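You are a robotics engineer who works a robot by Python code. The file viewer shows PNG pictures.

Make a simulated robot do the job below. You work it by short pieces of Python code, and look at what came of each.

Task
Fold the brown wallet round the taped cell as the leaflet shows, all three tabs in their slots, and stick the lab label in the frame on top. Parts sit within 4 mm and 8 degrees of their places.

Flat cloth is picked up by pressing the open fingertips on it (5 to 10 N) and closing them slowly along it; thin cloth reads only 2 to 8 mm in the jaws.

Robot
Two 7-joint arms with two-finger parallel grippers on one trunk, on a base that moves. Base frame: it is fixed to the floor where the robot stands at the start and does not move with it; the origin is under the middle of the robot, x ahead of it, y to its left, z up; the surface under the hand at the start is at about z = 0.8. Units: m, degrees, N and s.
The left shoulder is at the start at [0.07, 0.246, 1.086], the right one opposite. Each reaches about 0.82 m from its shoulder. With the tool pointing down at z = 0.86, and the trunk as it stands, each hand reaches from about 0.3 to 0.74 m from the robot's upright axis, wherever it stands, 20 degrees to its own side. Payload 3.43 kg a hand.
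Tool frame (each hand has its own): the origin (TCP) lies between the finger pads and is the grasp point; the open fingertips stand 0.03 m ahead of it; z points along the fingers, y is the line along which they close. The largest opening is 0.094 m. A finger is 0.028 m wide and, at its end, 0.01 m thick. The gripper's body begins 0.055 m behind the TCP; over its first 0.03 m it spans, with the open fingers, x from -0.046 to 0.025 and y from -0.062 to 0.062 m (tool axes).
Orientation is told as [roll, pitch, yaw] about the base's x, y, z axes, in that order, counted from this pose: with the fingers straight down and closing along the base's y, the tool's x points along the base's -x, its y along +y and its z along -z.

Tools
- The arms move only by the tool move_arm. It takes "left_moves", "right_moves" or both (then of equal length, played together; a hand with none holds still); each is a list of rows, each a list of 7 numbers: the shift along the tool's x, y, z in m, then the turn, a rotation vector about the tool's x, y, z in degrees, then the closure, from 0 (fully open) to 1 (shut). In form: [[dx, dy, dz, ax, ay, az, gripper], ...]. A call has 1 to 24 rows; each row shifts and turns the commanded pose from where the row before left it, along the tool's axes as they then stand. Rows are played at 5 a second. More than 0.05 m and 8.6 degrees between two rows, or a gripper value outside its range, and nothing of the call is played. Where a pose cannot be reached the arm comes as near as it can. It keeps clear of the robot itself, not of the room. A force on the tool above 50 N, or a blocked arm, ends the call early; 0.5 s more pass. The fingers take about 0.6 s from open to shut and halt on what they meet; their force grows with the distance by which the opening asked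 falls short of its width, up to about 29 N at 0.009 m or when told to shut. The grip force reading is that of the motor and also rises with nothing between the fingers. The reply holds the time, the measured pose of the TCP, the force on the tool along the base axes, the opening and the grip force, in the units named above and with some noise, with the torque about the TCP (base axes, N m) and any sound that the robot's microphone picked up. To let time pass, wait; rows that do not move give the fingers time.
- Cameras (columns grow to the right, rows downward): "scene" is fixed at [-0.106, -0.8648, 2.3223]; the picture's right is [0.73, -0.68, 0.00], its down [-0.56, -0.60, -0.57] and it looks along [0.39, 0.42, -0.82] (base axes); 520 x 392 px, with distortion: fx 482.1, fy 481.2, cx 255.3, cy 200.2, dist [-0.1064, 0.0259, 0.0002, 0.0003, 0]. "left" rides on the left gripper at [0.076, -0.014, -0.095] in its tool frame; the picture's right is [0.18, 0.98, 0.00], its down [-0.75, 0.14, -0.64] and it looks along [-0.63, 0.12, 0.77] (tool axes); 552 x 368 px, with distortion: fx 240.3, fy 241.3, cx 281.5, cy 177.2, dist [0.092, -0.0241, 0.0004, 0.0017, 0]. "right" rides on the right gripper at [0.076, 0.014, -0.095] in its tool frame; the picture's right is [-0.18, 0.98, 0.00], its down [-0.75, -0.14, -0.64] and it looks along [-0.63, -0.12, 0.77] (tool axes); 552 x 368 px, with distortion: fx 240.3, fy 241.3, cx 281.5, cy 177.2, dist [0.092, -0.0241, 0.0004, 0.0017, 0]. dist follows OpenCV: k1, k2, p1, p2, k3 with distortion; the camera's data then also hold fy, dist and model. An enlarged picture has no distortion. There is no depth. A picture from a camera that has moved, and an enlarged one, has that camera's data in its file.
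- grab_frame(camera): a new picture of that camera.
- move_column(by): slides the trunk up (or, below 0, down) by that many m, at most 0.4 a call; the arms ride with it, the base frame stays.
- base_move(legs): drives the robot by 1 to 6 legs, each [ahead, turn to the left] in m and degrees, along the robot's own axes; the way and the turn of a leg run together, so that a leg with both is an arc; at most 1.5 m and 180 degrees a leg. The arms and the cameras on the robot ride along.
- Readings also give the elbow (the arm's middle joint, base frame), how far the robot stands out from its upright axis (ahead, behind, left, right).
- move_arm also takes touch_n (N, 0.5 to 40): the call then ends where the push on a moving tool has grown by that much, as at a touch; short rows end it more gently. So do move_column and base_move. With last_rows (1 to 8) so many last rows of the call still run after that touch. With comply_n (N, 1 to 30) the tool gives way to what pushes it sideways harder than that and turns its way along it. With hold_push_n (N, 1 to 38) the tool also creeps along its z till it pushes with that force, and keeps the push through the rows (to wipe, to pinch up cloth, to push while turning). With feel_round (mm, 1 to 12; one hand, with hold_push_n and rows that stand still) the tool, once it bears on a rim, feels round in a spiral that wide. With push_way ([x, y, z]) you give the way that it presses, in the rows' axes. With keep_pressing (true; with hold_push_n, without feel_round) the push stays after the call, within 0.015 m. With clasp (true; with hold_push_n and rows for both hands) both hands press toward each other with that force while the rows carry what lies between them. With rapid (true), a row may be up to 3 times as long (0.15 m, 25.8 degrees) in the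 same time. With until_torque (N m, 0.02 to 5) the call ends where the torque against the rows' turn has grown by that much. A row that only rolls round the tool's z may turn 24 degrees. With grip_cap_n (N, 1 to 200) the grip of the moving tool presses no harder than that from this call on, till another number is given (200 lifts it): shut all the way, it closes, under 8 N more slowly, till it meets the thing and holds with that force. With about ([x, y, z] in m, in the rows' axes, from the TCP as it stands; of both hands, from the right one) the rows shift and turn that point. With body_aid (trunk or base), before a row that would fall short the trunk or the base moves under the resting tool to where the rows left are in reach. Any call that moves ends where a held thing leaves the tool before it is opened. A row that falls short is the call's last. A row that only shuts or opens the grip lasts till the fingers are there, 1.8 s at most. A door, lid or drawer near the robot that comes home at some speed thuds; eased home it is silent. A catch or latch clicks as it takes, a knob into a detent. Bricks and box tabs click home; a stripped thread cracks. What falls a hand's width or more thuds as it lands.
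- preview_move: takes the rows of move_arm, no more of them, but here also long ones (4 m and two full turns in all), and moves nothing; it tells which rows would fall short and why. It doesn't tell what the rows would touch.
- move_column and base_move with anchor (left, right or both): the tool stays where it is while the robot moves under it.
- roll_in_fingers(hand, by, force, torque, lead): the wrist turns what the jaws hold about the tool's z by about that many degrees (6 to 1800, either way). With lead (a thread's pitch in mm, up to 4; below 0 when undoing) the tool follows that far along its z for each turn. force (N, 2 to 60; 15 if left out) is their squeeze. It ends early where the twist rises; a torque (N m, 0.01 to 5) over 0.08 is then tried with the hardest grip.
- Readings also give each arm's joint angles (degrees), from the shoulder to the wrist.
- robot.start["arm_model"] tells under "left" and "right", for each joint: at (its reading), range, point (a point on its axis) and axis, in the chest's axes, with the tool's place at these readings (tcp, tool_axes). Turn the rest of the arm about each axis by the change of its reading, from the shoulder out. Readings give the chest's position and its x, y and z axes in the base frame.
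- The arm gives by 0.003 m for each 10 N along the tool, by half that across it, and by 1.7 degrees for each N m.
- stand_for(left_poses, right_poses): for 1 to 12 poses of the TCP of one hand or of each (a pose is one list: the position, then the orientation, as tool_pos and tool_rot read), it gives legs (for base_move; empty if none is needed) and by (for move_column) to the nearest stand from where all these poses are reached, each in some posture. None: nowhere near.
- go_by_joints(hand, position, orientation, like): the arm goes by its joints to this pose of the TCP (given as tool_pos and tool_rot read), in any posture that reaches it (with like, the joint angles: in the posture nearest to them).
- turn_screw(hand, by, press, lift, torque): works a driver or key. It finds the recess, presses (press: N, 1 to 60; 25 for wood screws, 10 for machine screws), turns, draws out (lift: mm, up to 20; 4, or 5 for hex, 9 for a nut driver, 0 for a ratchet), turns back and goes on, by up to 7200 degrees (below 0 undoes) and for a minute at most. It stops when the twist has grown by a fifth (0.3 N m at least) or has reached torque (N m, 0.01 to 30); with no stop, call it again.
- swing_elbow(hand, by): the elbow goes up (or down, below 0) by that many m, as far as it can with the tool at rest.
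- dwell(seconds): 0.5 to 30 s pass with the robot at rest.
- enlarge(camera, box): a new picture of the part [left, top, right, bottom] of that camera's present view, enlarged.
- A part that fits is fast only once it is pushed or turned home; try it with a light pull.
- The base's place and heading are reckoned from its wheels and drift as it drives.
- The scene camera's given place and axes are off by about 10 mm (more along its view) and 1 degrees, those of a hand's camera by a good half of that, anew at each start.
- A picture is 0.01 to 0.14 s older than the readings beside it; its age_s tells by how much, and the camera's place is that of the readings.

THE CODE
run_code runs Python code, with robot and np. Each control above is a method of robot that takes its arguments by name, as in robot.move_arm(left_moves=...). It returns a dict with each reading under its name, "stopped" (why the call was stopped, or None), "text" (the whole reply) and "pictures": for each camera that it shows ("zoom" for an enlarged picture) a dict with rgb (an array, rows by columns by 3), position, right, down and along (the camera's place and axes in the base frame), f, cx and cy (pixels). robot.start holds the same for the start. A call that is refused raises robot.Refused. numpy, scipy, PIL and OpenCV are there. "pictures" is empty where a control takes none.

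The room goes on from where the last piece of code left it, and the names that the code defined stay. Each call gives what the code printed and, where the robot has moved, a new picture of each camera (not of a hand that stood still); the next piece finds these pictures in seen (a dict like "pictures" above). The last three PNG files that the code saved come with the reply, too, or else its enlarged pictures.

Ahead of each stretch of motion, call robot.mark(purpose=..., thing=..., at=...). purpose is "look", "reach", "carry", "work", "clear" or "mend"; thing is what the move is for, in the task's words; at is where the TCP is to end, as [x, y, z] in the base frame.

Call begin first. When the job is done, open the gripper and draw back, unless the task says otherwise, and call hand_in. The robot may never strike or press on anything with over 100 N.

Request:
begin()

```text
The code runs in /workdir/runs/start0.
clock: 0.0
left_tool_pos: [0.5407, 0.0445, 1.1236]
left_tool_rot: [-0.1, 0.0, 0.0]
left_contact_force: [-0.4, 0.0, 0.0]
left_torque: [0.01, -0.03, 0.01]
left_gripper_width: 0.0937
left_grasp_force: 0.0
left_joint angles: [148.2, -6.4, 28.5, 64.3, 22.1, -102.2, 60.3]
left_elbow: [0.2436, 0.1989, 1.3133]
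right_tool_pos: [0.483, -0.3727, 1.0365]
right_tool_rot: [0.0, 0.0, 0.0]
right_contact_force: [0.1, -0.4, -0.2]
right_torque: [0.01, 0.03, -0.04]
right_gripper_width: 0.0939
right_grasp_force: 0.1
right_joint angles: [163.2, 8.4, -13.8, 98.5, 16.5, -74.5, 7.0]
right_elbow: [0.1821, -0.2966, 1.3483]
trunk travel left (down, up): [-0.666, 0.174]
robot x, y, heading: [0.0015, -0.0021, -0.2]
stands out: [0.599, 0.272, 0.309, 0.434]
chest position: [0.0003, 0.0004, 1.0862]
chest axes: [[1.0, 0.0, -0.0001], [0.0, 1.0, 0.0001], [0.0001, -0.0001, 1.0]]
at 0 s; pictures: scene, right, left
```

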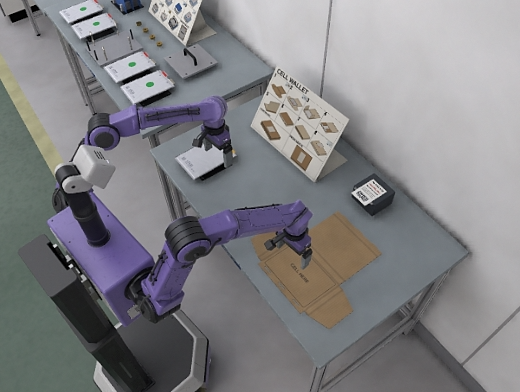

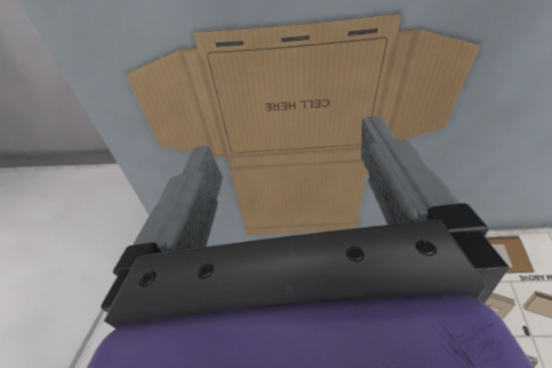

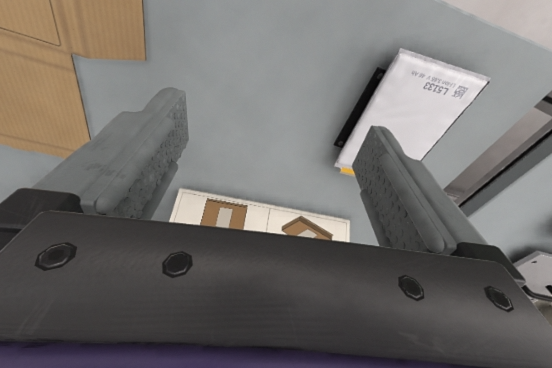

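```python
print(robot.start.keys())
print(robot.start['text'])
from PIL import Image
def zoom(cam, box, name):
    r = robot.enlarge(camera=cam, box=box)
    p = r['pictures']['zoom']
    Image.fromarray(p['rgb']).save(name)
    print({k:(v if k!='rgb' else v.shape) for k,v in p.items()})
    return p
z1=zoom('scene',[245,60,355,190],'z1.png')
z2=zoom('scene',[240,200,400,335],'z2.png')
z3=zoom('scene',[160,130,250,195],'z3.png')
```

```text
dict_keys(['stopped', 'text', 'clock', 'left_tool_pos', 'left_tool_rot', 'left_contact_force', 'left_torque', 'left_gripper_width', 'left_grasp_force', 'left_joint angles', 'left_elbow', 'right_tool_pos', 'right_tool_rot', 'right_contact_force', 'right_torque', 'right_gripper_width', 'right_grasp_force', 'right_joint angles', 'right_elbow', 'trunk travel left (down, up)', 'robot x, y, heading', 'stands out', 'chest position', 'chest axes', 'pictures', 'arm_model'])
clock: 0.0
left_tool_pos: [0.5407, 0.0445, 1.1236]
left_tool_rot: [-0.1, 0.0, 0.0]
left_contact_force: [-0.4, 0.0, 0.0]
left_torque: [0.01, -0.03, 0.01]
left_gripper_width: 0.0937
left_grasp_force: 0.0
left_joint angles: [148.2, -6.4, 28.5, 64.3, 22.1, -102.2, 60.3]
left_elbow: [0.2436, 0.1989, 1.3133]
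right_tool_pos: [0.483, -0.3727, 1.0365]
right_tool_rot: [0.0, 0.0, 0.0]
right_contact_force: [0.1, -0.4, -0.2]
right_torque: [0.01, 0.03, -0.04]
right_gripper_width: 0.0939
right_grasp_force: 0.1
right_joint angles: [163.2, 8.4, -13.8, 98.5, 16.5, -74.5, 7.0]
right_elbow: [0.1821, -0.2966, 1.3483]
trunk travel left (down, up): [-0.666, 0.174]
robot x, y, heading: [0.0015, -0.0021, -0.2]
stands out: [0.599, 0.272, 0.309, 0.434]
chest position: [0.0003, 0.0004, 1.0862]
chest axes: [[1.0, 0.0, -0.0001], [0.0, 1.0, 0.0001], [0.0001, -0.0001, 1.0]]
{'position': array([-0.106 , -0.8648,  2.3223]), 'right': array([ 0.7298, -0.6837,  0.    ]), 'down': array([-0.5596, -0.5974, -0.5744]), 'along': array([ 0.3927,  0.4192, -0.8186]), 'f': 1428.3, 'cx': 125.7, 'cy': 421.7, 'age_s': 0.051, 'rgb': (392, 520, 3)}
{'position': array([-0.106 , -0.8648,  2.3223]), 'right': array([ 0.7298, -0.6837,  0.    ]), 'down': array([-0.5596, -0.5974, -0.5744]), 'along': array([ 0.3927,  0.4192, -0.8186]), 'f': 1372.3, 'cx': 72.3, 'cy': 0.4, 'age_s': 0.051, 'rgb': (392, 520, 3)}
{'position': array([-0.106 , -0.8648,  2.3223]), 'right': array([ 0.7298, -0.6837,  0.    ]), 'down': array([-0.5596, -0.5974, -0.5744]), 'along': array([ 0.3927,  0.4192, -0.8186]), 'f': 2767.6, 'cx': 550.4, 'cy': 414.0, 'age_s': 0.051, 'rgb': (392, 520, 3)}
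at 0 s; pictures: z1.png, z2.png, z3.png
```

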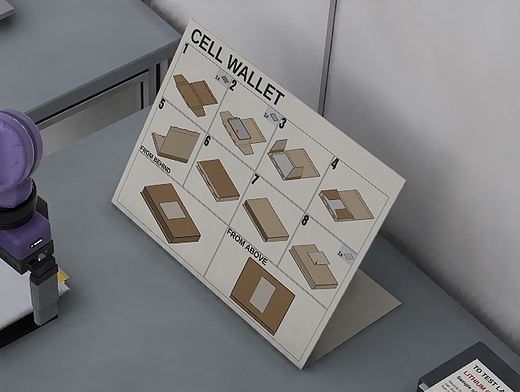

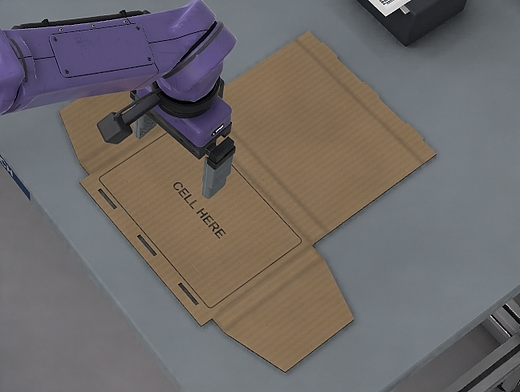

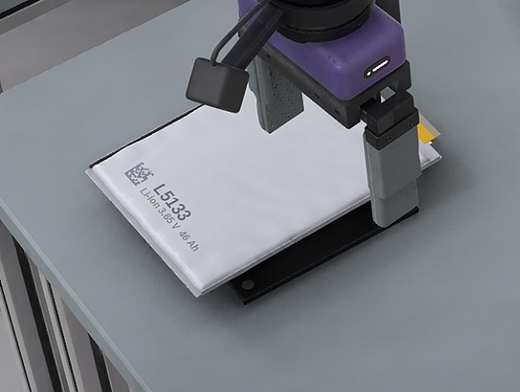

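```python
import cv2
def zoom(cam, box, name, s=2):
    r = robot.enlarge(camera=cam, box=box)
    p = r['pictures']['zoom']
    im=Image.fromarray(p['rgb']); im=im.resize((im.width*s,im.height*s),Image.BICUBIC); im.save(name)
    return p
a=zoom('scene',[258,76,306,112],'z1.png')
a=zoom('scene',[294,102,342,138],'z2.png')
a=zoom('scene',[256,94,304,130],'z3.png')
```

```text
at 0 s; pictures: z1.png, z2.png, z3.png
```

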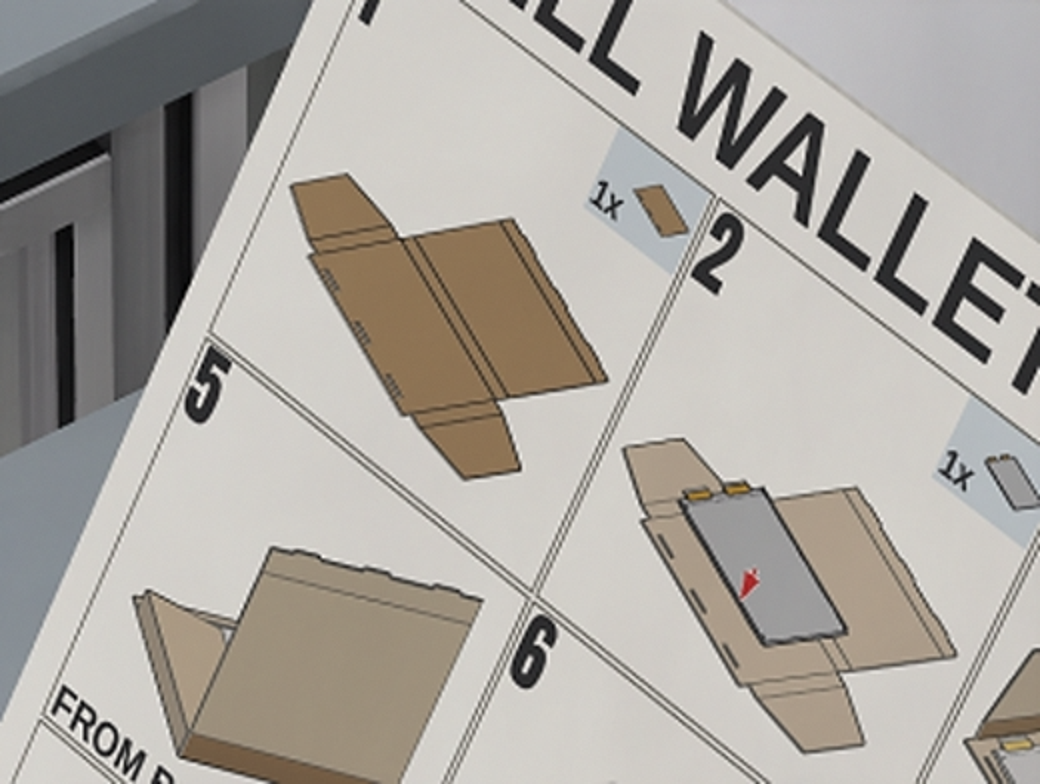

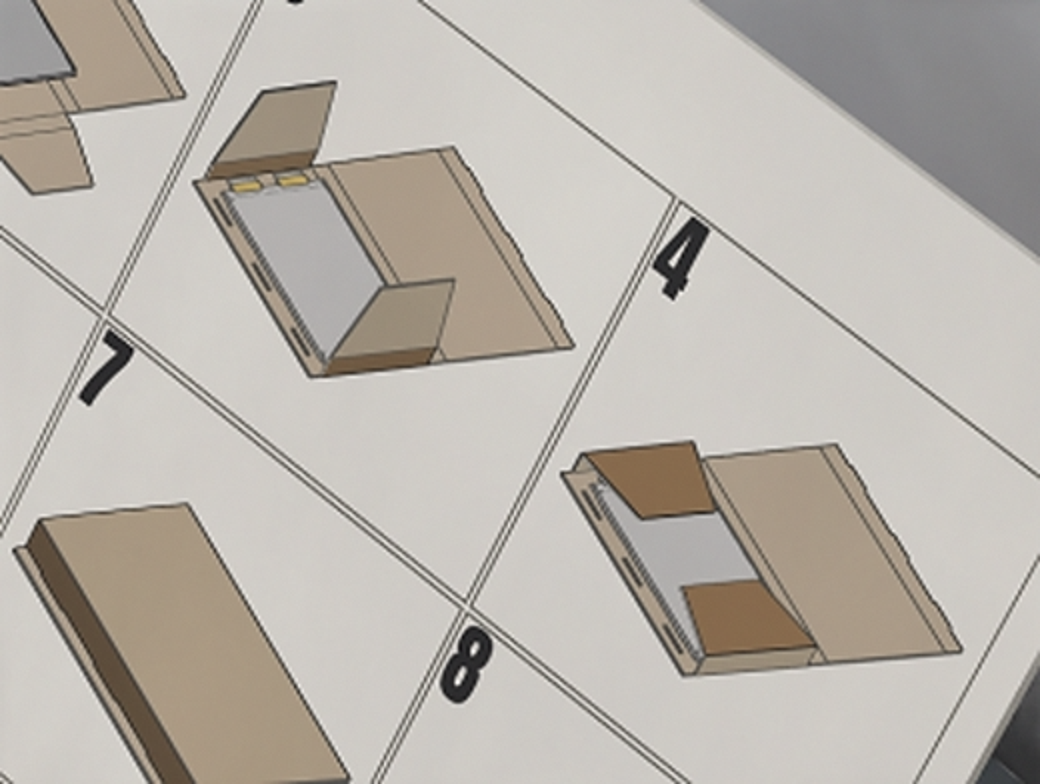

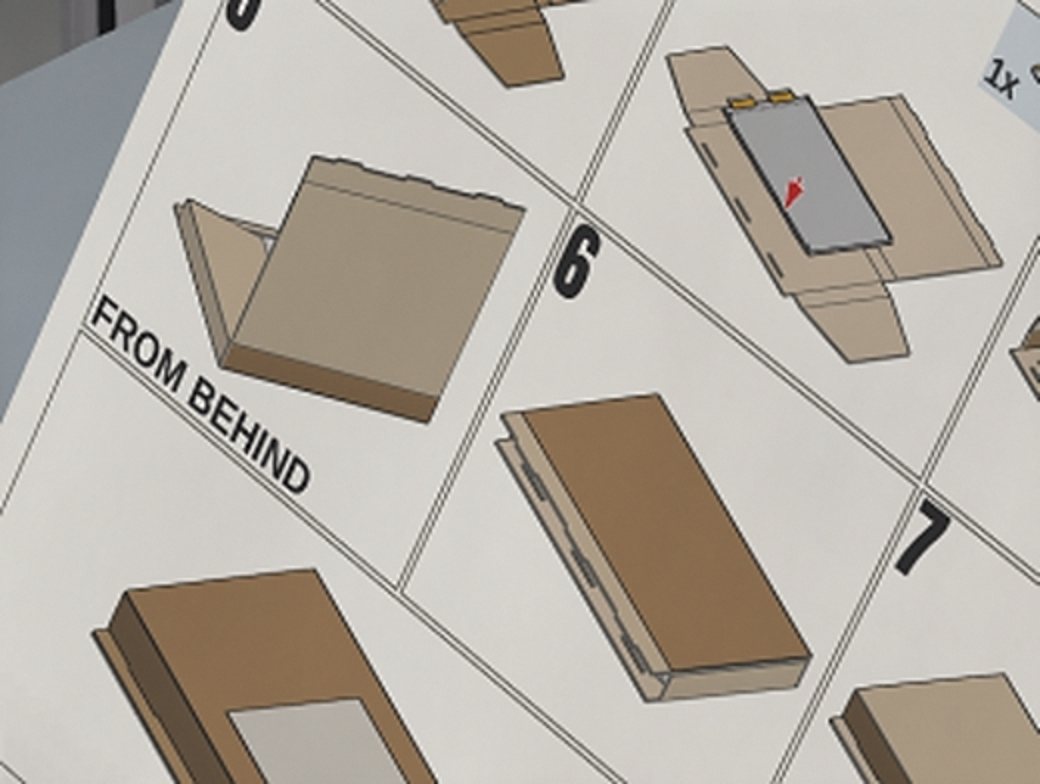

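```python
a=zoom('scene',[290,122,338,158],'z1.png')
a=zoom('scene',[252,114,332,174],'z2.png')
a=zoom('scene',[342,170,402,218],'z3.png')
```

```text
at 0 s; pictures: z1.png, z2.png, z3.png
```

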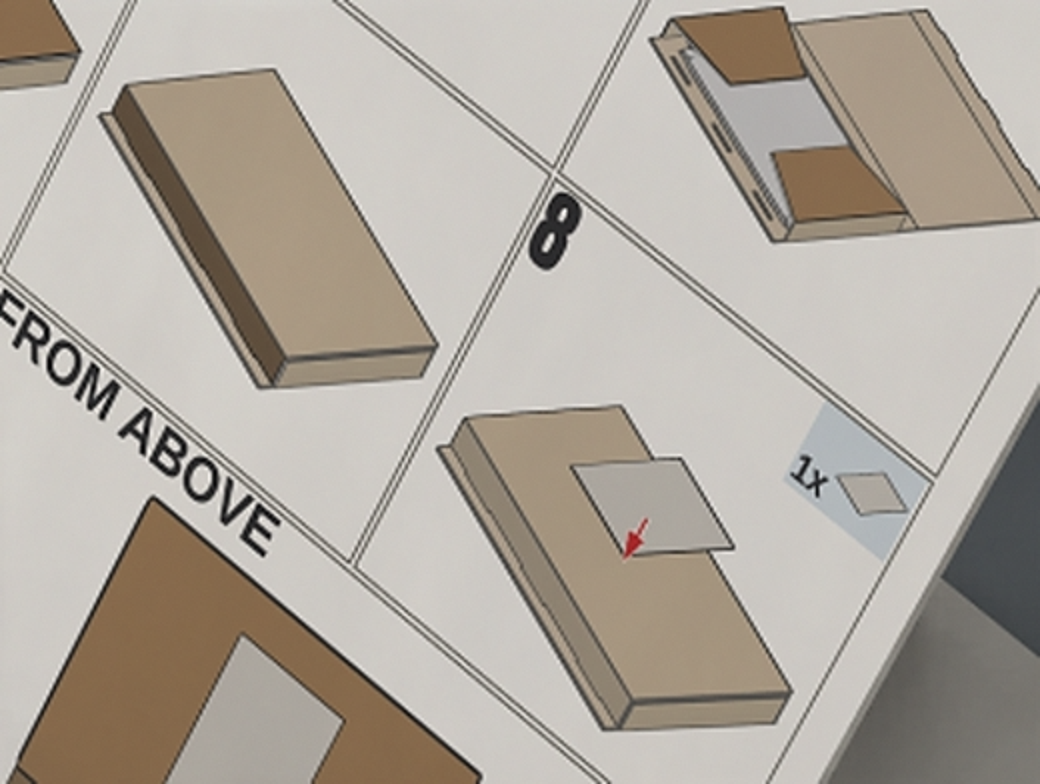

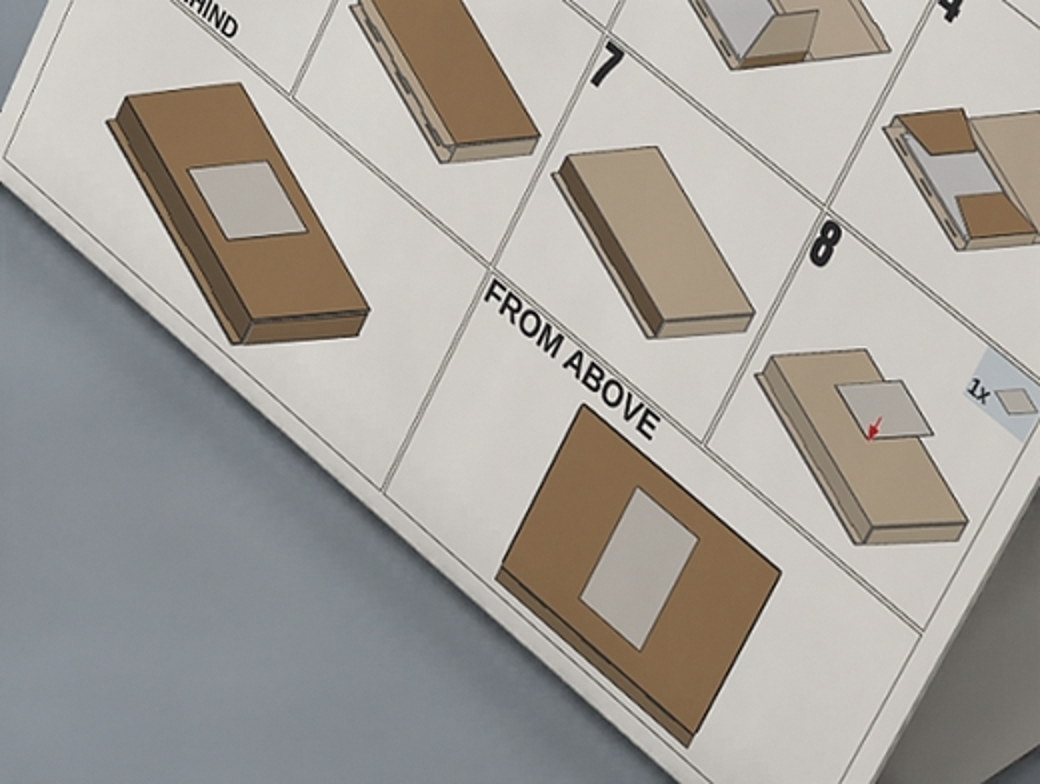

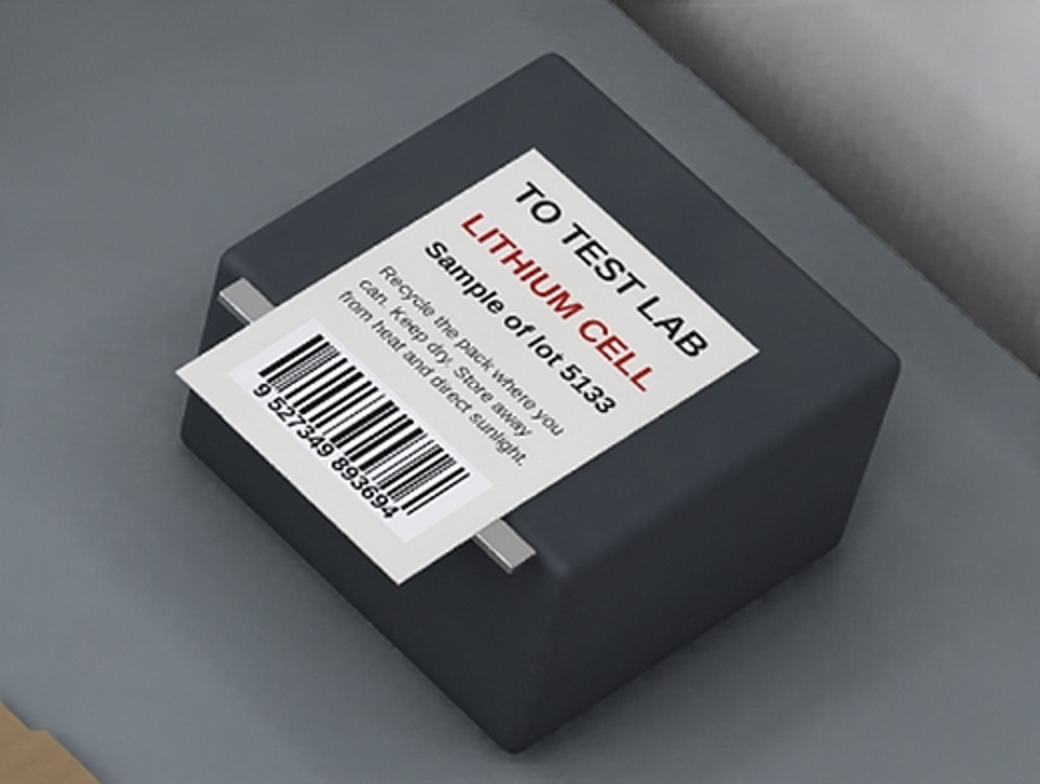

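```python
P={}
P['r_all']=zoom('right',[110,0,490,250],'z1.png')
P['l_cell']=zoom('left',[320,35,520,185],'z2.png')
P['l_wal']=zoom('left',[0,0,240,180],'z3.png')
for k,p in P.items(): print(k,{kk:(v if kk!='rgb' else v.shape) for kk,v in p.items()})
for k,p in robot.start['pictures'].items(): print(k,{kk:(v if kk!='rgb' else v.shape) for kk,v in p.items()})
print(robot.start['arm_model'])
```

```text
r_all {'position': array([ 0.4074, -0.3577,  1.1315]), 'right': array([ 1.838e-01,  9.829e-01, -7.000e-04]), 'down': array([ 0.7537, -0.1405,  0.642 ]), 'along': array([ 0.6309, -0.1186, -0.7667]), 'f': 366.0, 'cx': 251.7, 'cy': 260.6, 'age_s': 0.018, 'rgb': (372, 552, 3)}
l_cell {'position': array([0.4651, 0.0293, 1.2194]), 'right': array([-0.1824,  0.9832,  0.0019]), 'down': array([0.7537, 0.1386, 0.6425]), 'along': array([ 0.6314,  0.1187, -0.7663]), 'f': 615.9, 'cx': -58.4, 'cy': 352.4, 'age_s': 0.026, 'rgb': (372, 552, 3)}
l_wal {'position': array([0.4651, 0.0293, 1.2194]), 'right': array([-0.1824,  0.9832,  0.0019]), 'down': array([0.7537, 0.1386, 0.6425]), 'along': array([ 0.6314,  0.1187, -0.7663]), 'f': 519.0, 'cx': 585.2, 'cy': 366.2, 'age_s': 0.026, 'rgb': (372, 552, 3)}
scene {'position': array([-0.106 , -0.8648,  2.3223]), 'right': array([ 0.7298, -0.6837,  0.    ]), 'down': array([-0.5596, -0.5974, -0.5744]), 'along': array([ 0.3927,  0.4192, -0.8186]), 'f': 482.1, 'cx': 255.3, 'cy': 200.2, 'fy': 481.2, 'dist': array([-0.1064,  0.0259,  0.0002,  0.0003,  0.    ]), 'model': 'radial', 'age_s': 0.051, 'rgb': (392, 520, 3)}
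right {'position': array([ 0.4074, -0.3577,  1.1315]), 'right': array([ 1.838e-01,  9.829e-01, -7.000e-04]), 'down': array([ 0.7537, -0.1405,  0.642 ]), 'along': array([ 0.6309, -0.1186, -0.7667]), 'f': 240.3, 'cx': 281.5, 'cy': 177.2, 'fy': 241.3, 'dist': array([ 0.092 , -0.0241,  0.0004,  0.0017,  0.    ]), 'model': 'radial', 'age_s': 0.018, 'rgb': (368, 552, 3)}
left {'position': array([0.4651, 0.0293, 1.2194]), 'right': array([-0.1824,  0.9832,  0.0019]), 'down': array([0.7537, 0.1386, 0.6425]), 'along': array([ 0.6314,  0.1187, -0.7663]), 'f': 240.3, 'cx': 281.5, 'cy': 177.2, 'fy': 241.3, 'dist': array([ 0.092 , -0.0241,  0.0004,  0.0017,  0.    ]), 'model': 'radial', 'age_s': 0.026, 'rgb': (368, 552, 3)}
{'left': {'at': [148.23, -6.38, 28.53, 64.32, 22.05, -102.22, 60.34], 'range': [[-66.0, 170.0], [-23.0, 147.0], [-147.0, 147.0], [2.0, 144.0], [-164.0, 164.0], [-164.0, 164.0], [-172.0, 172.0]], 'point': [[0.0698, 0.1772, 0.0001], [0.0698, 0.2464, 0.0], [0.1153, 0.2368, 0.0734], [0.2426, 0.2002, 0.2297], [0.341, 0.1524, 0.249], [0.54, 0.0441, 0.2283], [0.54, 0.0441, 0.1733]], 'axis': [[0.0, -1.0, 0.0001], [-0.8503, 0.0001, 0.5264], [-0.5231, 0.111, -0.845], [0.4575, 0.8731, -0.1685], [-0.8748, 0.4759, 0.0912], [-0.7527, -0.4283, 0.4999], [-0.0004, 0.0001, 1.0]], 'slides': [False, False, False, False, False, False, False], 'tcp': [0.54, 0.0441, 0.0383], 'tool_axes': [[-1.0, 0.0001, -0.0004], [0.0001, 1.0, -0.0001], [0.0004, -0.0001, -1.0]]}, 'right': {'at': [163.18, 8.43, -13.84, 98.5, 16.49, -74.45, 7.05], 'range': [[-66.0, 170.0], [-23.0, 147.0], [-147.0, 147.0], [2.0, 144.0], [-164.0, 164.0], [-164.0, 164.0], [-172.0, 172.0]], 'point': [[0.0698, -0.1769, 0.0001], [0.0698, -0.2462, 0.0001], [0.0947, -0.2589, 0.0824], [0.18, -0.2956, 0.2649], [0.2852, -0.3237, 0.2431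], [0.4824, -0.372, 0.1405], [0.4824, -0.372, 0.0855]], 'axis': [[0.0, -1.0, 0.0001], [0.9572, 0.0, -0.2893], [0.2862, -0.1465, 0.9469], [0.2702, 0.9605, 0.067], [0.8669, -0.2124, -0.451], [0.1063, -0.8595, -0.4999], [0.0002, -0.0003, -1.0]], 'slides': [False, False, False, False, False, False, False], 'tcp': [0.4824, -0.372, -0.0495], 'tool_axes': [[-1.0, 0.0, -0.0002], [0.0, 1.0, -0.0003], [0.0002, -0.0003, -1.0]]}}
at 0 s; pictures: z1.png, z2.png, z3.png
```

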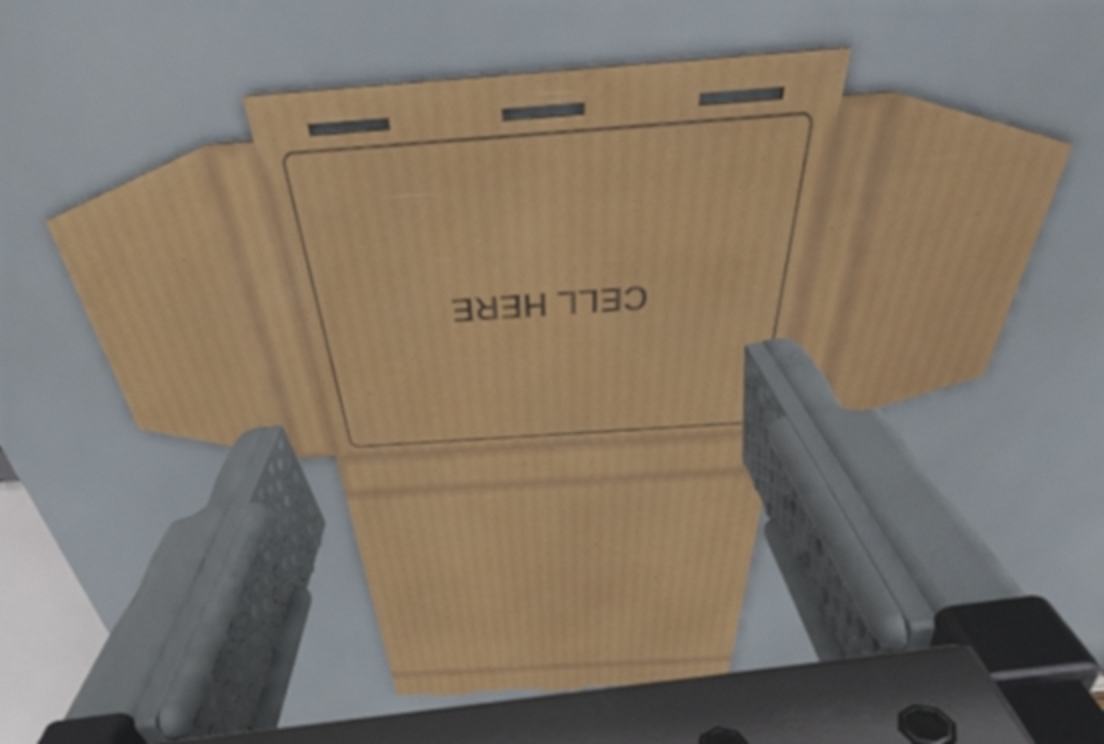

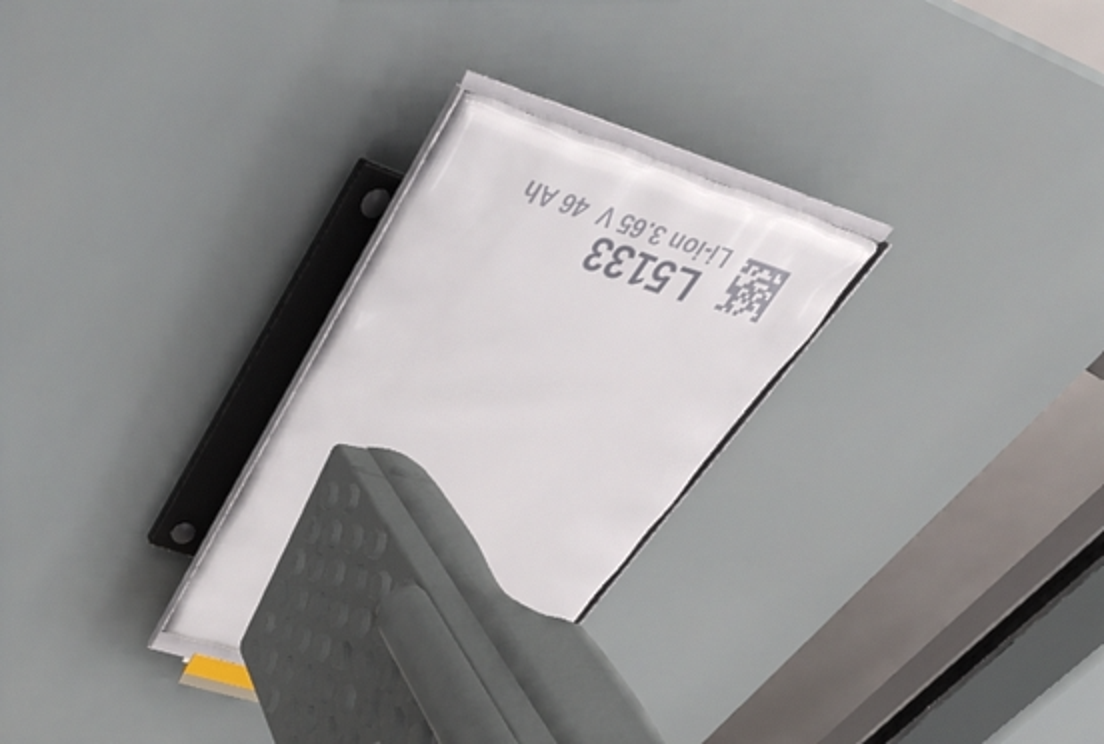

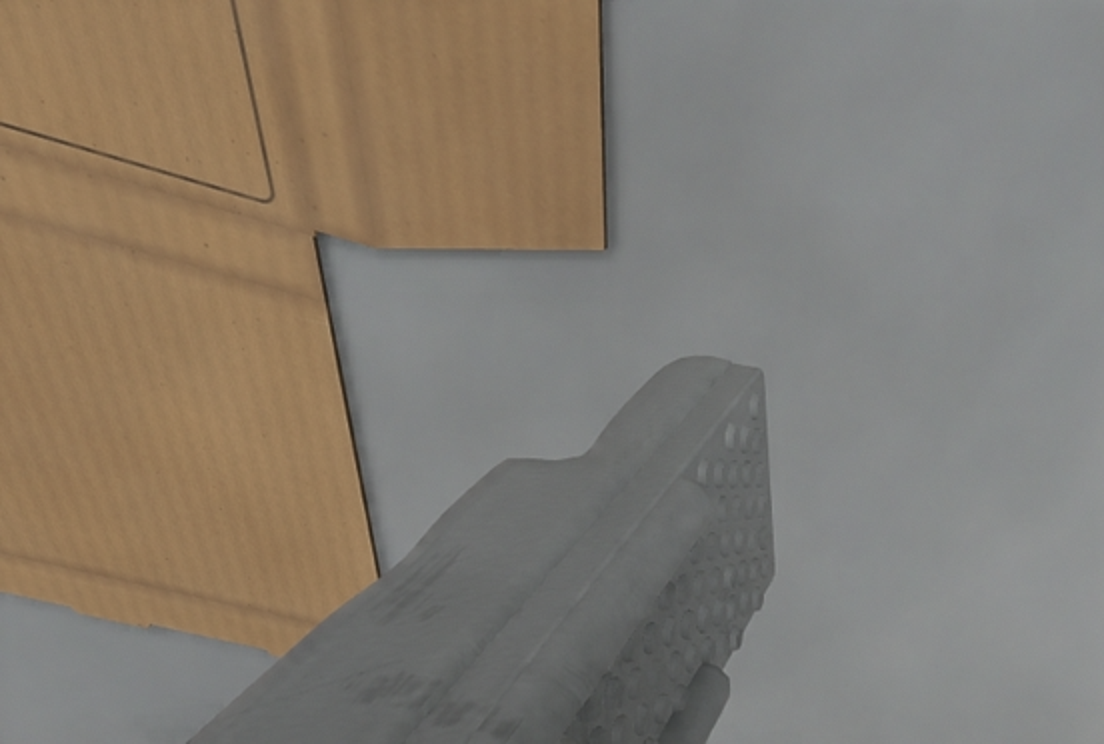

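```python
np.set_printoptions(precision=4,suppress=True)
def ray(p,u,v,s=1):
    u=(u+0.5)/s-0.5; v=(v+0.5)/s-0.5
    if 'dist' in p and p['dist'] is not None:
        K=np.array([[p['f'],0,p['cx']],[0,p.get('fy',p['f']),p['cy']],[0,0,1]])
        x,y=cv2.undistortPoints(np.array([[[u,v]]],float),K,np.array(p['dist']))[0,0]
    else:
        x=(u-p['cx'])/p['f']; y=(v-p['cy'])/p['f']
    d=x*np.array(p['right'])+y*np.array(p['down'])+np.array(p['along'])
    return np.array(p['position']),d/np.linalg.norm(d)
def onz(p,u,v,z,s=1):
    o,d=ray(p,u,v,s); return o+d*(z-o[2])/d[2]
def proj(p,X,s=1):
    X=np.atleast_2d(X)-np.array(p['position'])
    x=X@p['right'];y=X@p['down'];z=X@p['along']
    x=x/z;y=y/z
    if 'dist' in p and p['dist'] is not None:
        k1,k2,p1,p2,k3=p['dist']; r2=x*x+y*y; k=1+k1*r2+k2*r2*r2+k3*r2**3
        x,y=x*k+2*p1*x*y+p2*(r2+2*x*x), y*k+p1*(r2+2*y*y)+2*p2*x*y
    uv=np.stack([x*p['f']+p['cx'],y*p.get('fy',p['f'])+p['cy']],-1)
    return (uv+0.5)*s-0.5
def tri(*rays):
    A=np.zeros((3,3));b=np.zeros(3)
    for o,d in rays:
        M=np.eye(3)-np.outer(d,d);A+=M;b+=M@o
    X=np.linalg.solve(A,b)
    return X,[round(float(np.linalg.norm(np.cross(X-o,d))),4) for o,d in rays]
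def ortho(p,x0,x1,y0,y1,z,res=0.0005,name=None,grid=0.01):
    # picture: up = +x, left = +y
    xs=np.arange(x1,x0,-res); ys=np.arange(y1,y0,-res)
    Y,X=np.meshgrid(ys,xs)
    uv=proj(p,np.stack([X.ravel(),Y.ravel(),np.full(X.size,z)],-1)).astype(np.float32)
    im=cv2.remap(p['rgb'],uv[:,0].reshape(X.shape),uv[:,1].reshape(X.shape),cv2.INTER_CUBIC)
    out=im.copy()
    if grid:
        for x in np.arange(np.ceil(x0/grid)*grid,x1,grid):
            r=int(round((x1-x)/res)); big=abs(x/grid/5-round(x/grid/5))<1e-3
            cv2.line(out,(0,r),(12 if big else 5,r),(255,255,0),1)
            if big: cv2.putText(out,'%.2f'%x,(14,r+4),0,0.4,(255,255,0),1)
        for y in np.arange(np.ceil(y0/grid)*grid,y1,grid):
            c=int(round((y1-y)/res)); big=abs(y/grid/5-round(y/grid/5))<1e-3
            cv2.line(out,(c,0),(c,12 if big else 5),(255,255,0),1)
            if big: cv2.putText(out,'%.2f'%y,(c-18,24),0,0.4,(255,255,0),1)
    if name: Image.fromarray(out).save(name)
    return im
P['s_wal']=z2; P['s_cell']=z3
ra=P['r_all']; lw=P['l_wal']; sw=z2
print('base back-left', tri(ray(lw,316,233,2),ray(sw,200,110)))
print('base front-right', tri(ray(ra,244,97,2),ray(sw,201,325)))
print('base front-left', tri(ray(ra,851,47,2),ray(sw,80,183)))
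print('rflap tip front', tri(ray(ra,47,220,2),ray(sw,286,372)))
print('rflap tip back', tri(ray(ra,141,428,2),ray(sw,353,318)))
print('lflap tip front', tri(ray(ra,1071,145,2),ray(sw,59,111)))
print('lflap tip back', tri(ray(ra,985,374,2),ray(lw,605,248,2)))
print('base back-right', tri(ray(ra,337,457,2),ray(sw,313,246)))
print('lid right', tri(ray(ra,397,694,2),ray(sw,436,155)))
lc=P['l_cell']
print('cell near right', tri(ray(lc,467,71,2),ray(z3,196,297)))
print('cell near left', tri(ray(lc,890,227,2),ray(z3,85,171)))
print('cell far right', tri(ray(lc,148,646,2),ray(z3,441,157)))
print('plate near right', tri(ray(lc,361,157,2),ray(z3,244,303)))
print('plate bolt', tri(ray(lc,374,203,2),ray(z3,248,285)))
print('plate far right', tri(ray(lc,148,541,2),ray(z3,419,209)))
ortho(robot.start['pictures']['scene'],0.25,1.05,-0.75,0.45,0.8,0.001,'o1.png')
ortho(ra,0.35,0.8,-0.68,-0.08,0.802,0.0005,'o2.png')
```

```text
base back-left (array([ 0.6504, -0.3038,  0.7467]), [0.0015, 0.0015])
base front-right (array([ 0.454 , -0.5025,  0.7019]), [0.0019, 0.0019])
base front-left (array([ 0.5004, -0.2067,  0.6458]), [0.0272, 0.0272])
rflap tip front (array([ 0.4813, -0.6187,  0.7285]), [0.0065, 0.0065])
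rflap tip back (array([ 0.5966, -0.6276,  0.738 ]), [0.0146, 0.0146])
lflap tip front (array([ 0.434 , -0.281 ,  1.0008]), [0.0186, 0.0186])
lflap tip back (array([ 0.6162, -0.1582,  0.8096]), [0.0056, 0.0056])
base back-right (array([ 0.6456, -0.5238,  0.721 ]), [0.0195, 0.0195])
lid right (array([ 0.8411, -0.5445,  0.7638]), [0.0268, 0.0268])
cell near right (array([0.5576, 0.2689, 0.6627]), [0.0234, 0.0234])
cell near left (array([0.5168, 0.2863, 0.8687]), [0.0342, 0.0342])
cell far right (array([0.8079, 0.2278, 0.6877]), [0.0256, 0.0256])
plate near right (array([0.6143, 0.2836, 0.5803]), [0.0169, 0.0169])
plate bolt (array([0.6401, 0.3125, 0.5528]), [0.0161, 0.0161])
plate far right (array([0.8059, 0.2513, 0.5917]), [0.0191, 0.0191])
at 0 s; pictures: o1.png, o2.png
```

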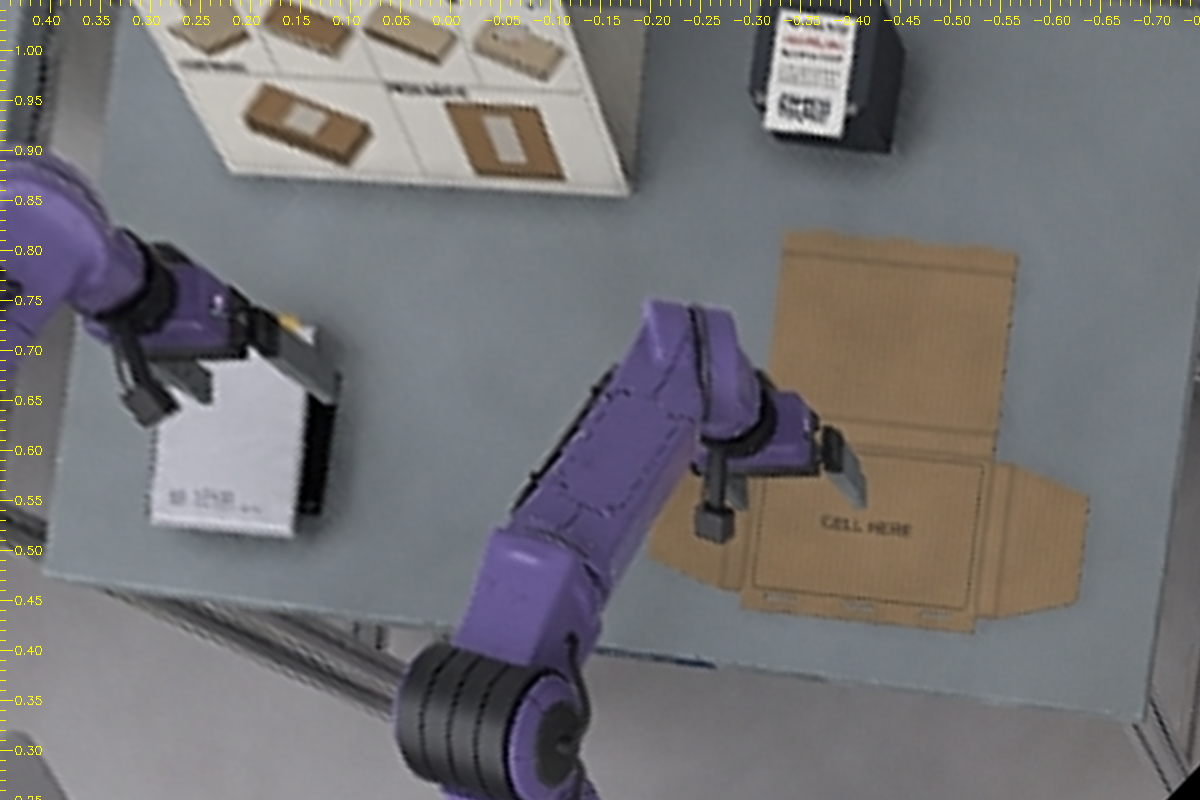

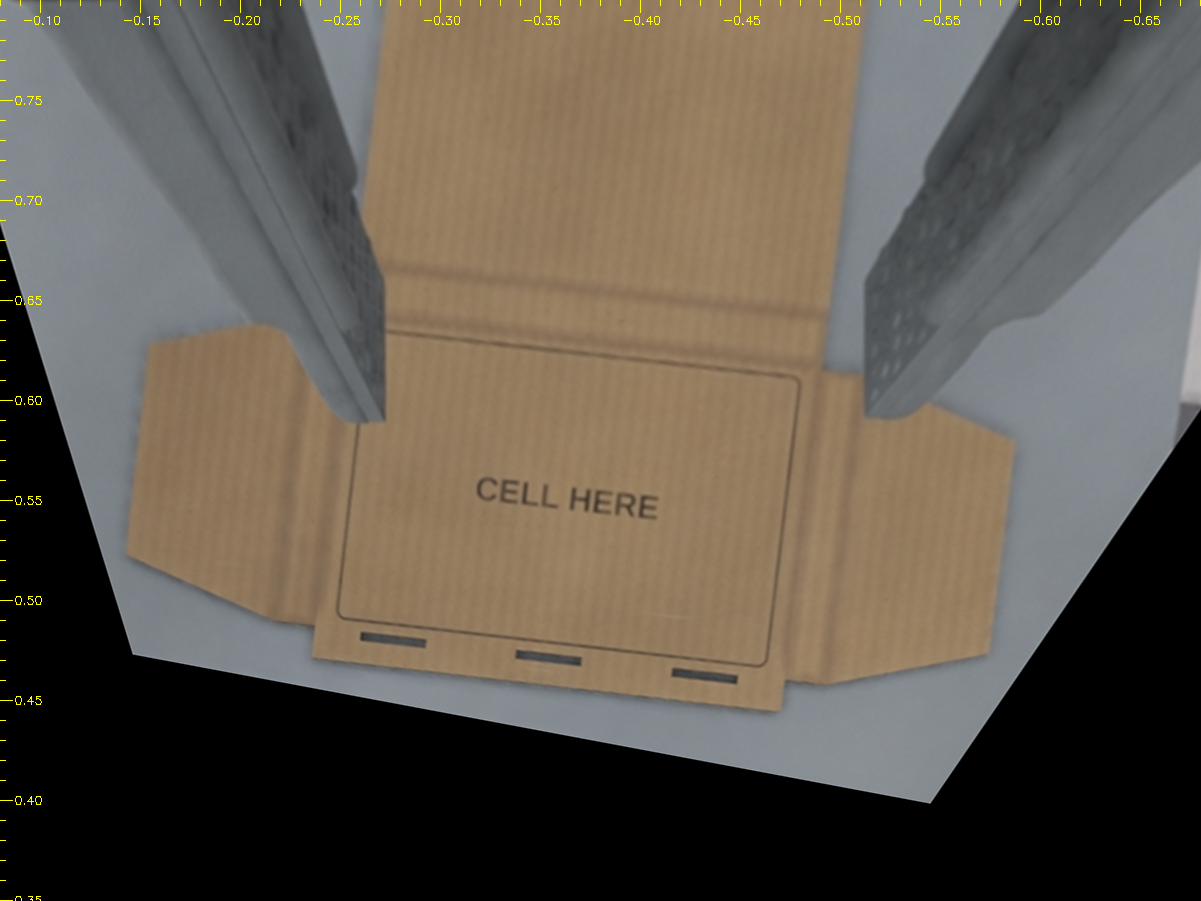

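```python
import time
t=time.time()
a=zoom('scene',[296,276,366,332],'z1.png')
b=zoom('scene',[320,205,392,262],'z2.png')
c=zoom('scene',[180,150,240,192],'z3.png')
print(time.time()-t)
```

```text
3.1159160137176514
at 0 s; pictures: z1.png, z2.png, z3.png
```

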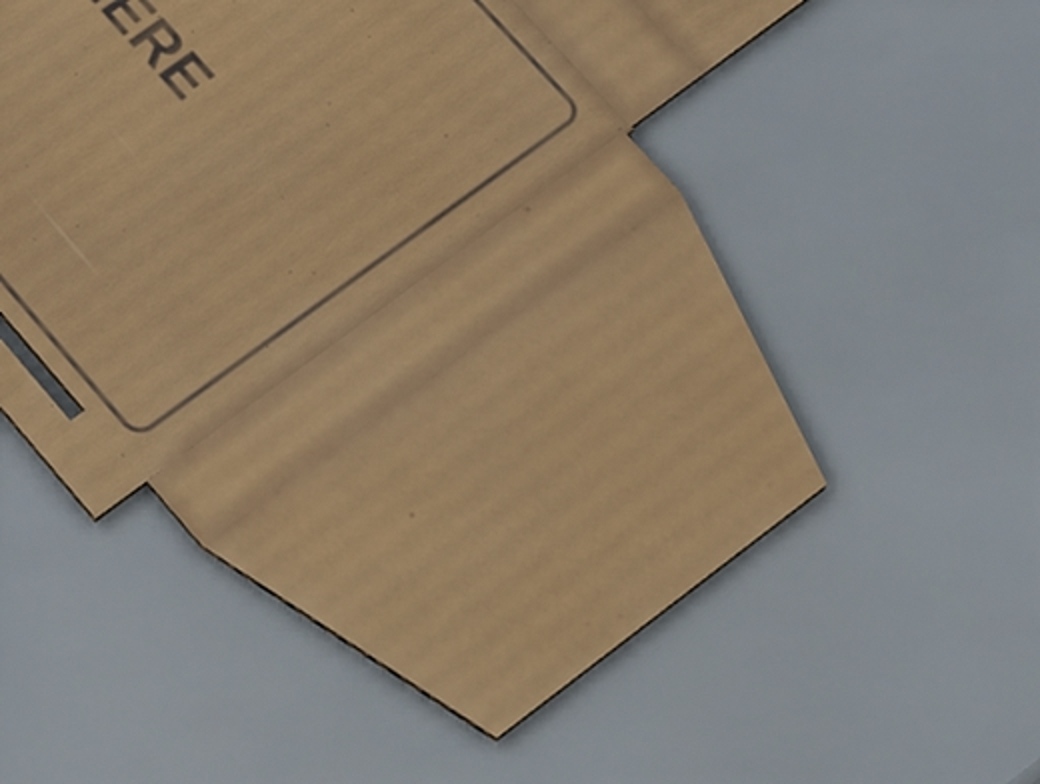

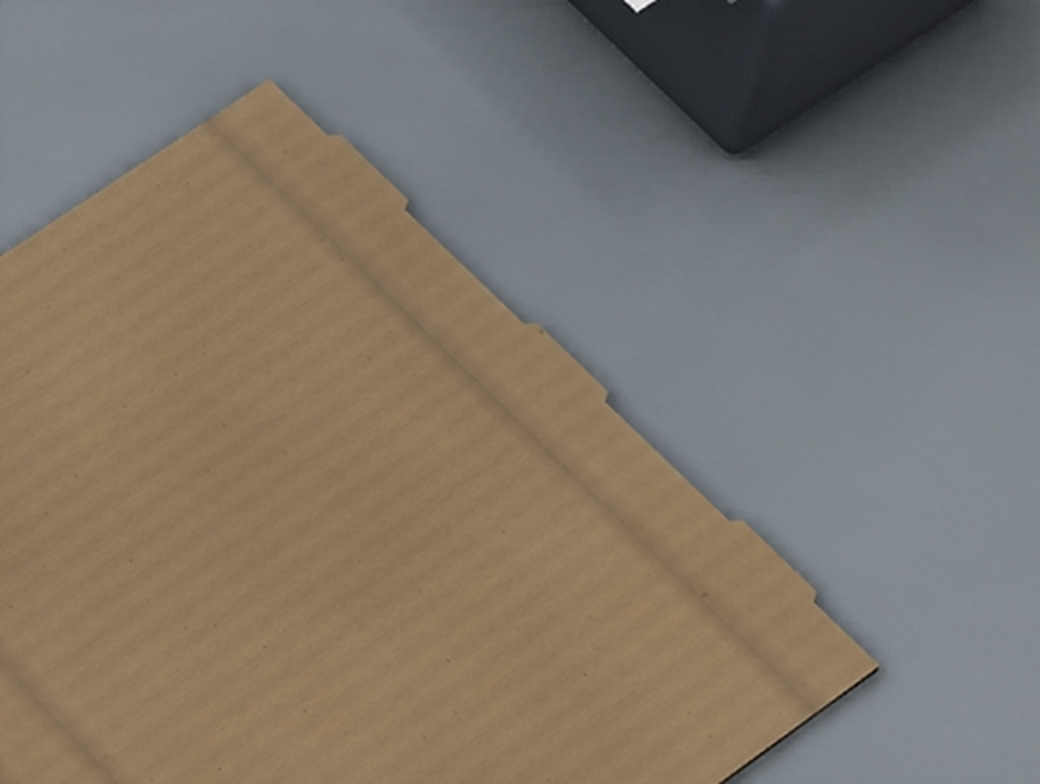

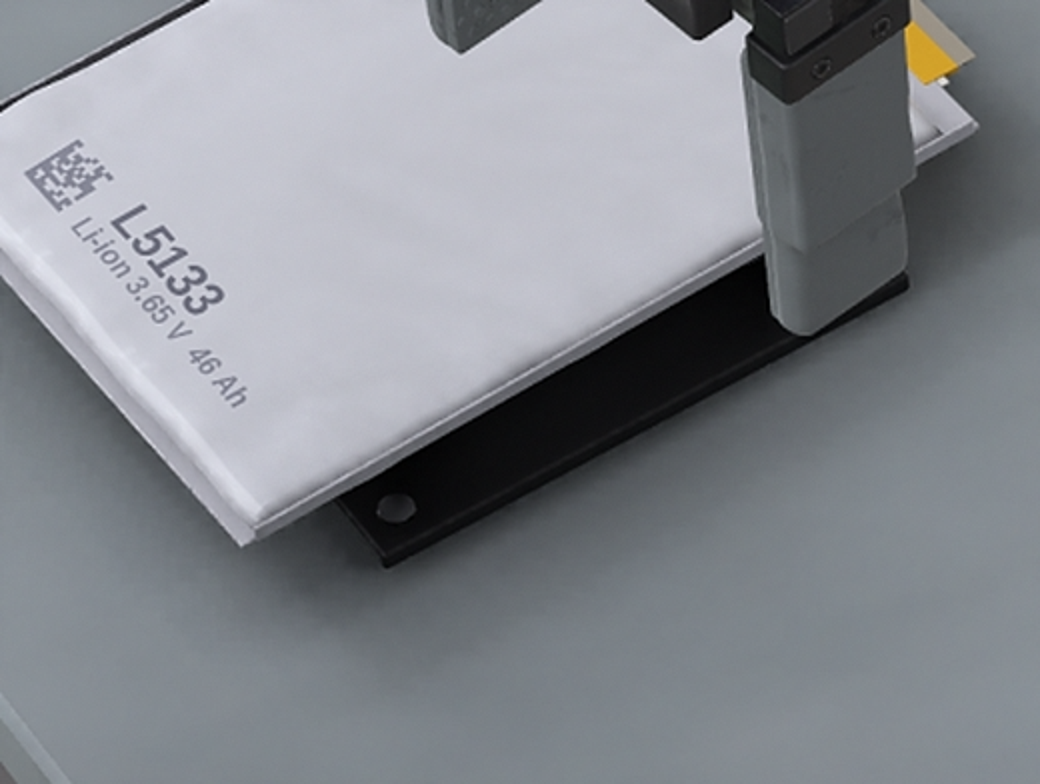

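```python
def look(cam,X,half=None,ref=None,w=None):
    """enlarged picture centred on the base point X"""
    p=ref if ref is not None else robot.grab_frame(camera=cam)['pictures'][cam]
    u,v=proj(p,X)[0]
    H,W=p['rgb'].shape[:2]
    w=w or W/6; h=w*H/W
    l=min(max(u-w/2,0),W-w); t=min(max(v-h/2,0),H-h)
    return robot.enlarge(camera=cam,box=[float(l),float(t),float(l+w),float(t+h)])['pictures']['zoom']
def mosaic(cam,box,mag=5):
    p0=robot.grab_frame(camera=cam)['pictures'][cam]
    H,W=p0['rgb'].shape[:2]
    w=W/mag;h=H/mag
    nx=max(1,int(np.ceil((box[2]-box[0]-w)/(w*0.92)))+1); ny=max(1,int(np.ceil((box[3]-box[1]-h)/(h*0.92)))+1)
    tiles=[]
    for l in np.linspace(box[0],max(box[0],box[2]-w),nx):
        for t in np.linspace(box[1],max(box[1],box[3]-h),ny):
            l2=min(l,W-w);t2=min(t,H-h)
            tiles.append(robot.enlarge(camera=cam,box=[int(l2),int(t2),int(l2+w),int(t2+h)])['pictures']['zoom'])
    f=p0['f']*mag
    x0=min(-t['cx']/t['f'] for t in tiles); x1=max((t['rgb'].shape[1]-t['cx'])/t['f'] for t in tiles)
    y0=min(-t['cy']/t['f'] for t in tiles); y1=max((t['rgb'].shape[0]-t['cy'])/t['f'] for t in tiles)
    Wm=int((x1-x0)*f);Hm=int((y1-y0)*f); cx=-x0*f; cy=-y0*f
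    acc=np.zeros((Hm,Wm,3),np.float32);wt=np.zeros((Hm,Wm),np.float32)
    for t in tiles:
        s=f/t['f']; M=np.array([[s,0,cx-s*t['cx']],[0,s,cy-s*t['cy']]])
        hh,ww=t['rgb'].shape[:2]
        m=np.minimum.outer(np.minimum(np.arange(hh),hh-1-np.arange(hh)),np.minimum(np.arange(ww),ww-1-np.arange(ww))).astype(np.float32)
        m=np.clip(m-2,0,None)
        a=cv2.warpAffine(t['rgb'].astype(np.float32),M,(Wm,Hm),flags=cv2.INTER_CUBIC); mm=cv2.warpAffine(m,M,(Wm,Hm))
        acc+=a*mm[...,None];wt+=mm
    rgb=np.clip(acc/np.maximum(wt,1e-6)[...,None],0,255).astype(np.uint8)
    out={k:np.mean([t[k] for t in tiles],0) for k in ('position','right','down','along')}
    out.update(f=f,cx=cx,cy=cy,rgb=rgb,cam=cam)
    return out
t=time.time()
MS=mosaic('scene',[140,110,480,380],5)
MR=mosaic('right',[100,0,500,260],4)
ML=mosaic('left',[0,0,552,260],4)
print(time.time()-t, MS['rgb'].shape,MR['rgb'].shape,ML['rgb'].shape)
for n,m in (('ms',MS),('mr',MR),('ml',ML)): Image.fromarray(m['rgb']).save(n+'.png')
```

```text
31.655017375946045 (1403, 1766, 3) (1017, 1540, 3) (1019, 2087, 3)
at 0 s; pictures: ms.png, mr.png
```

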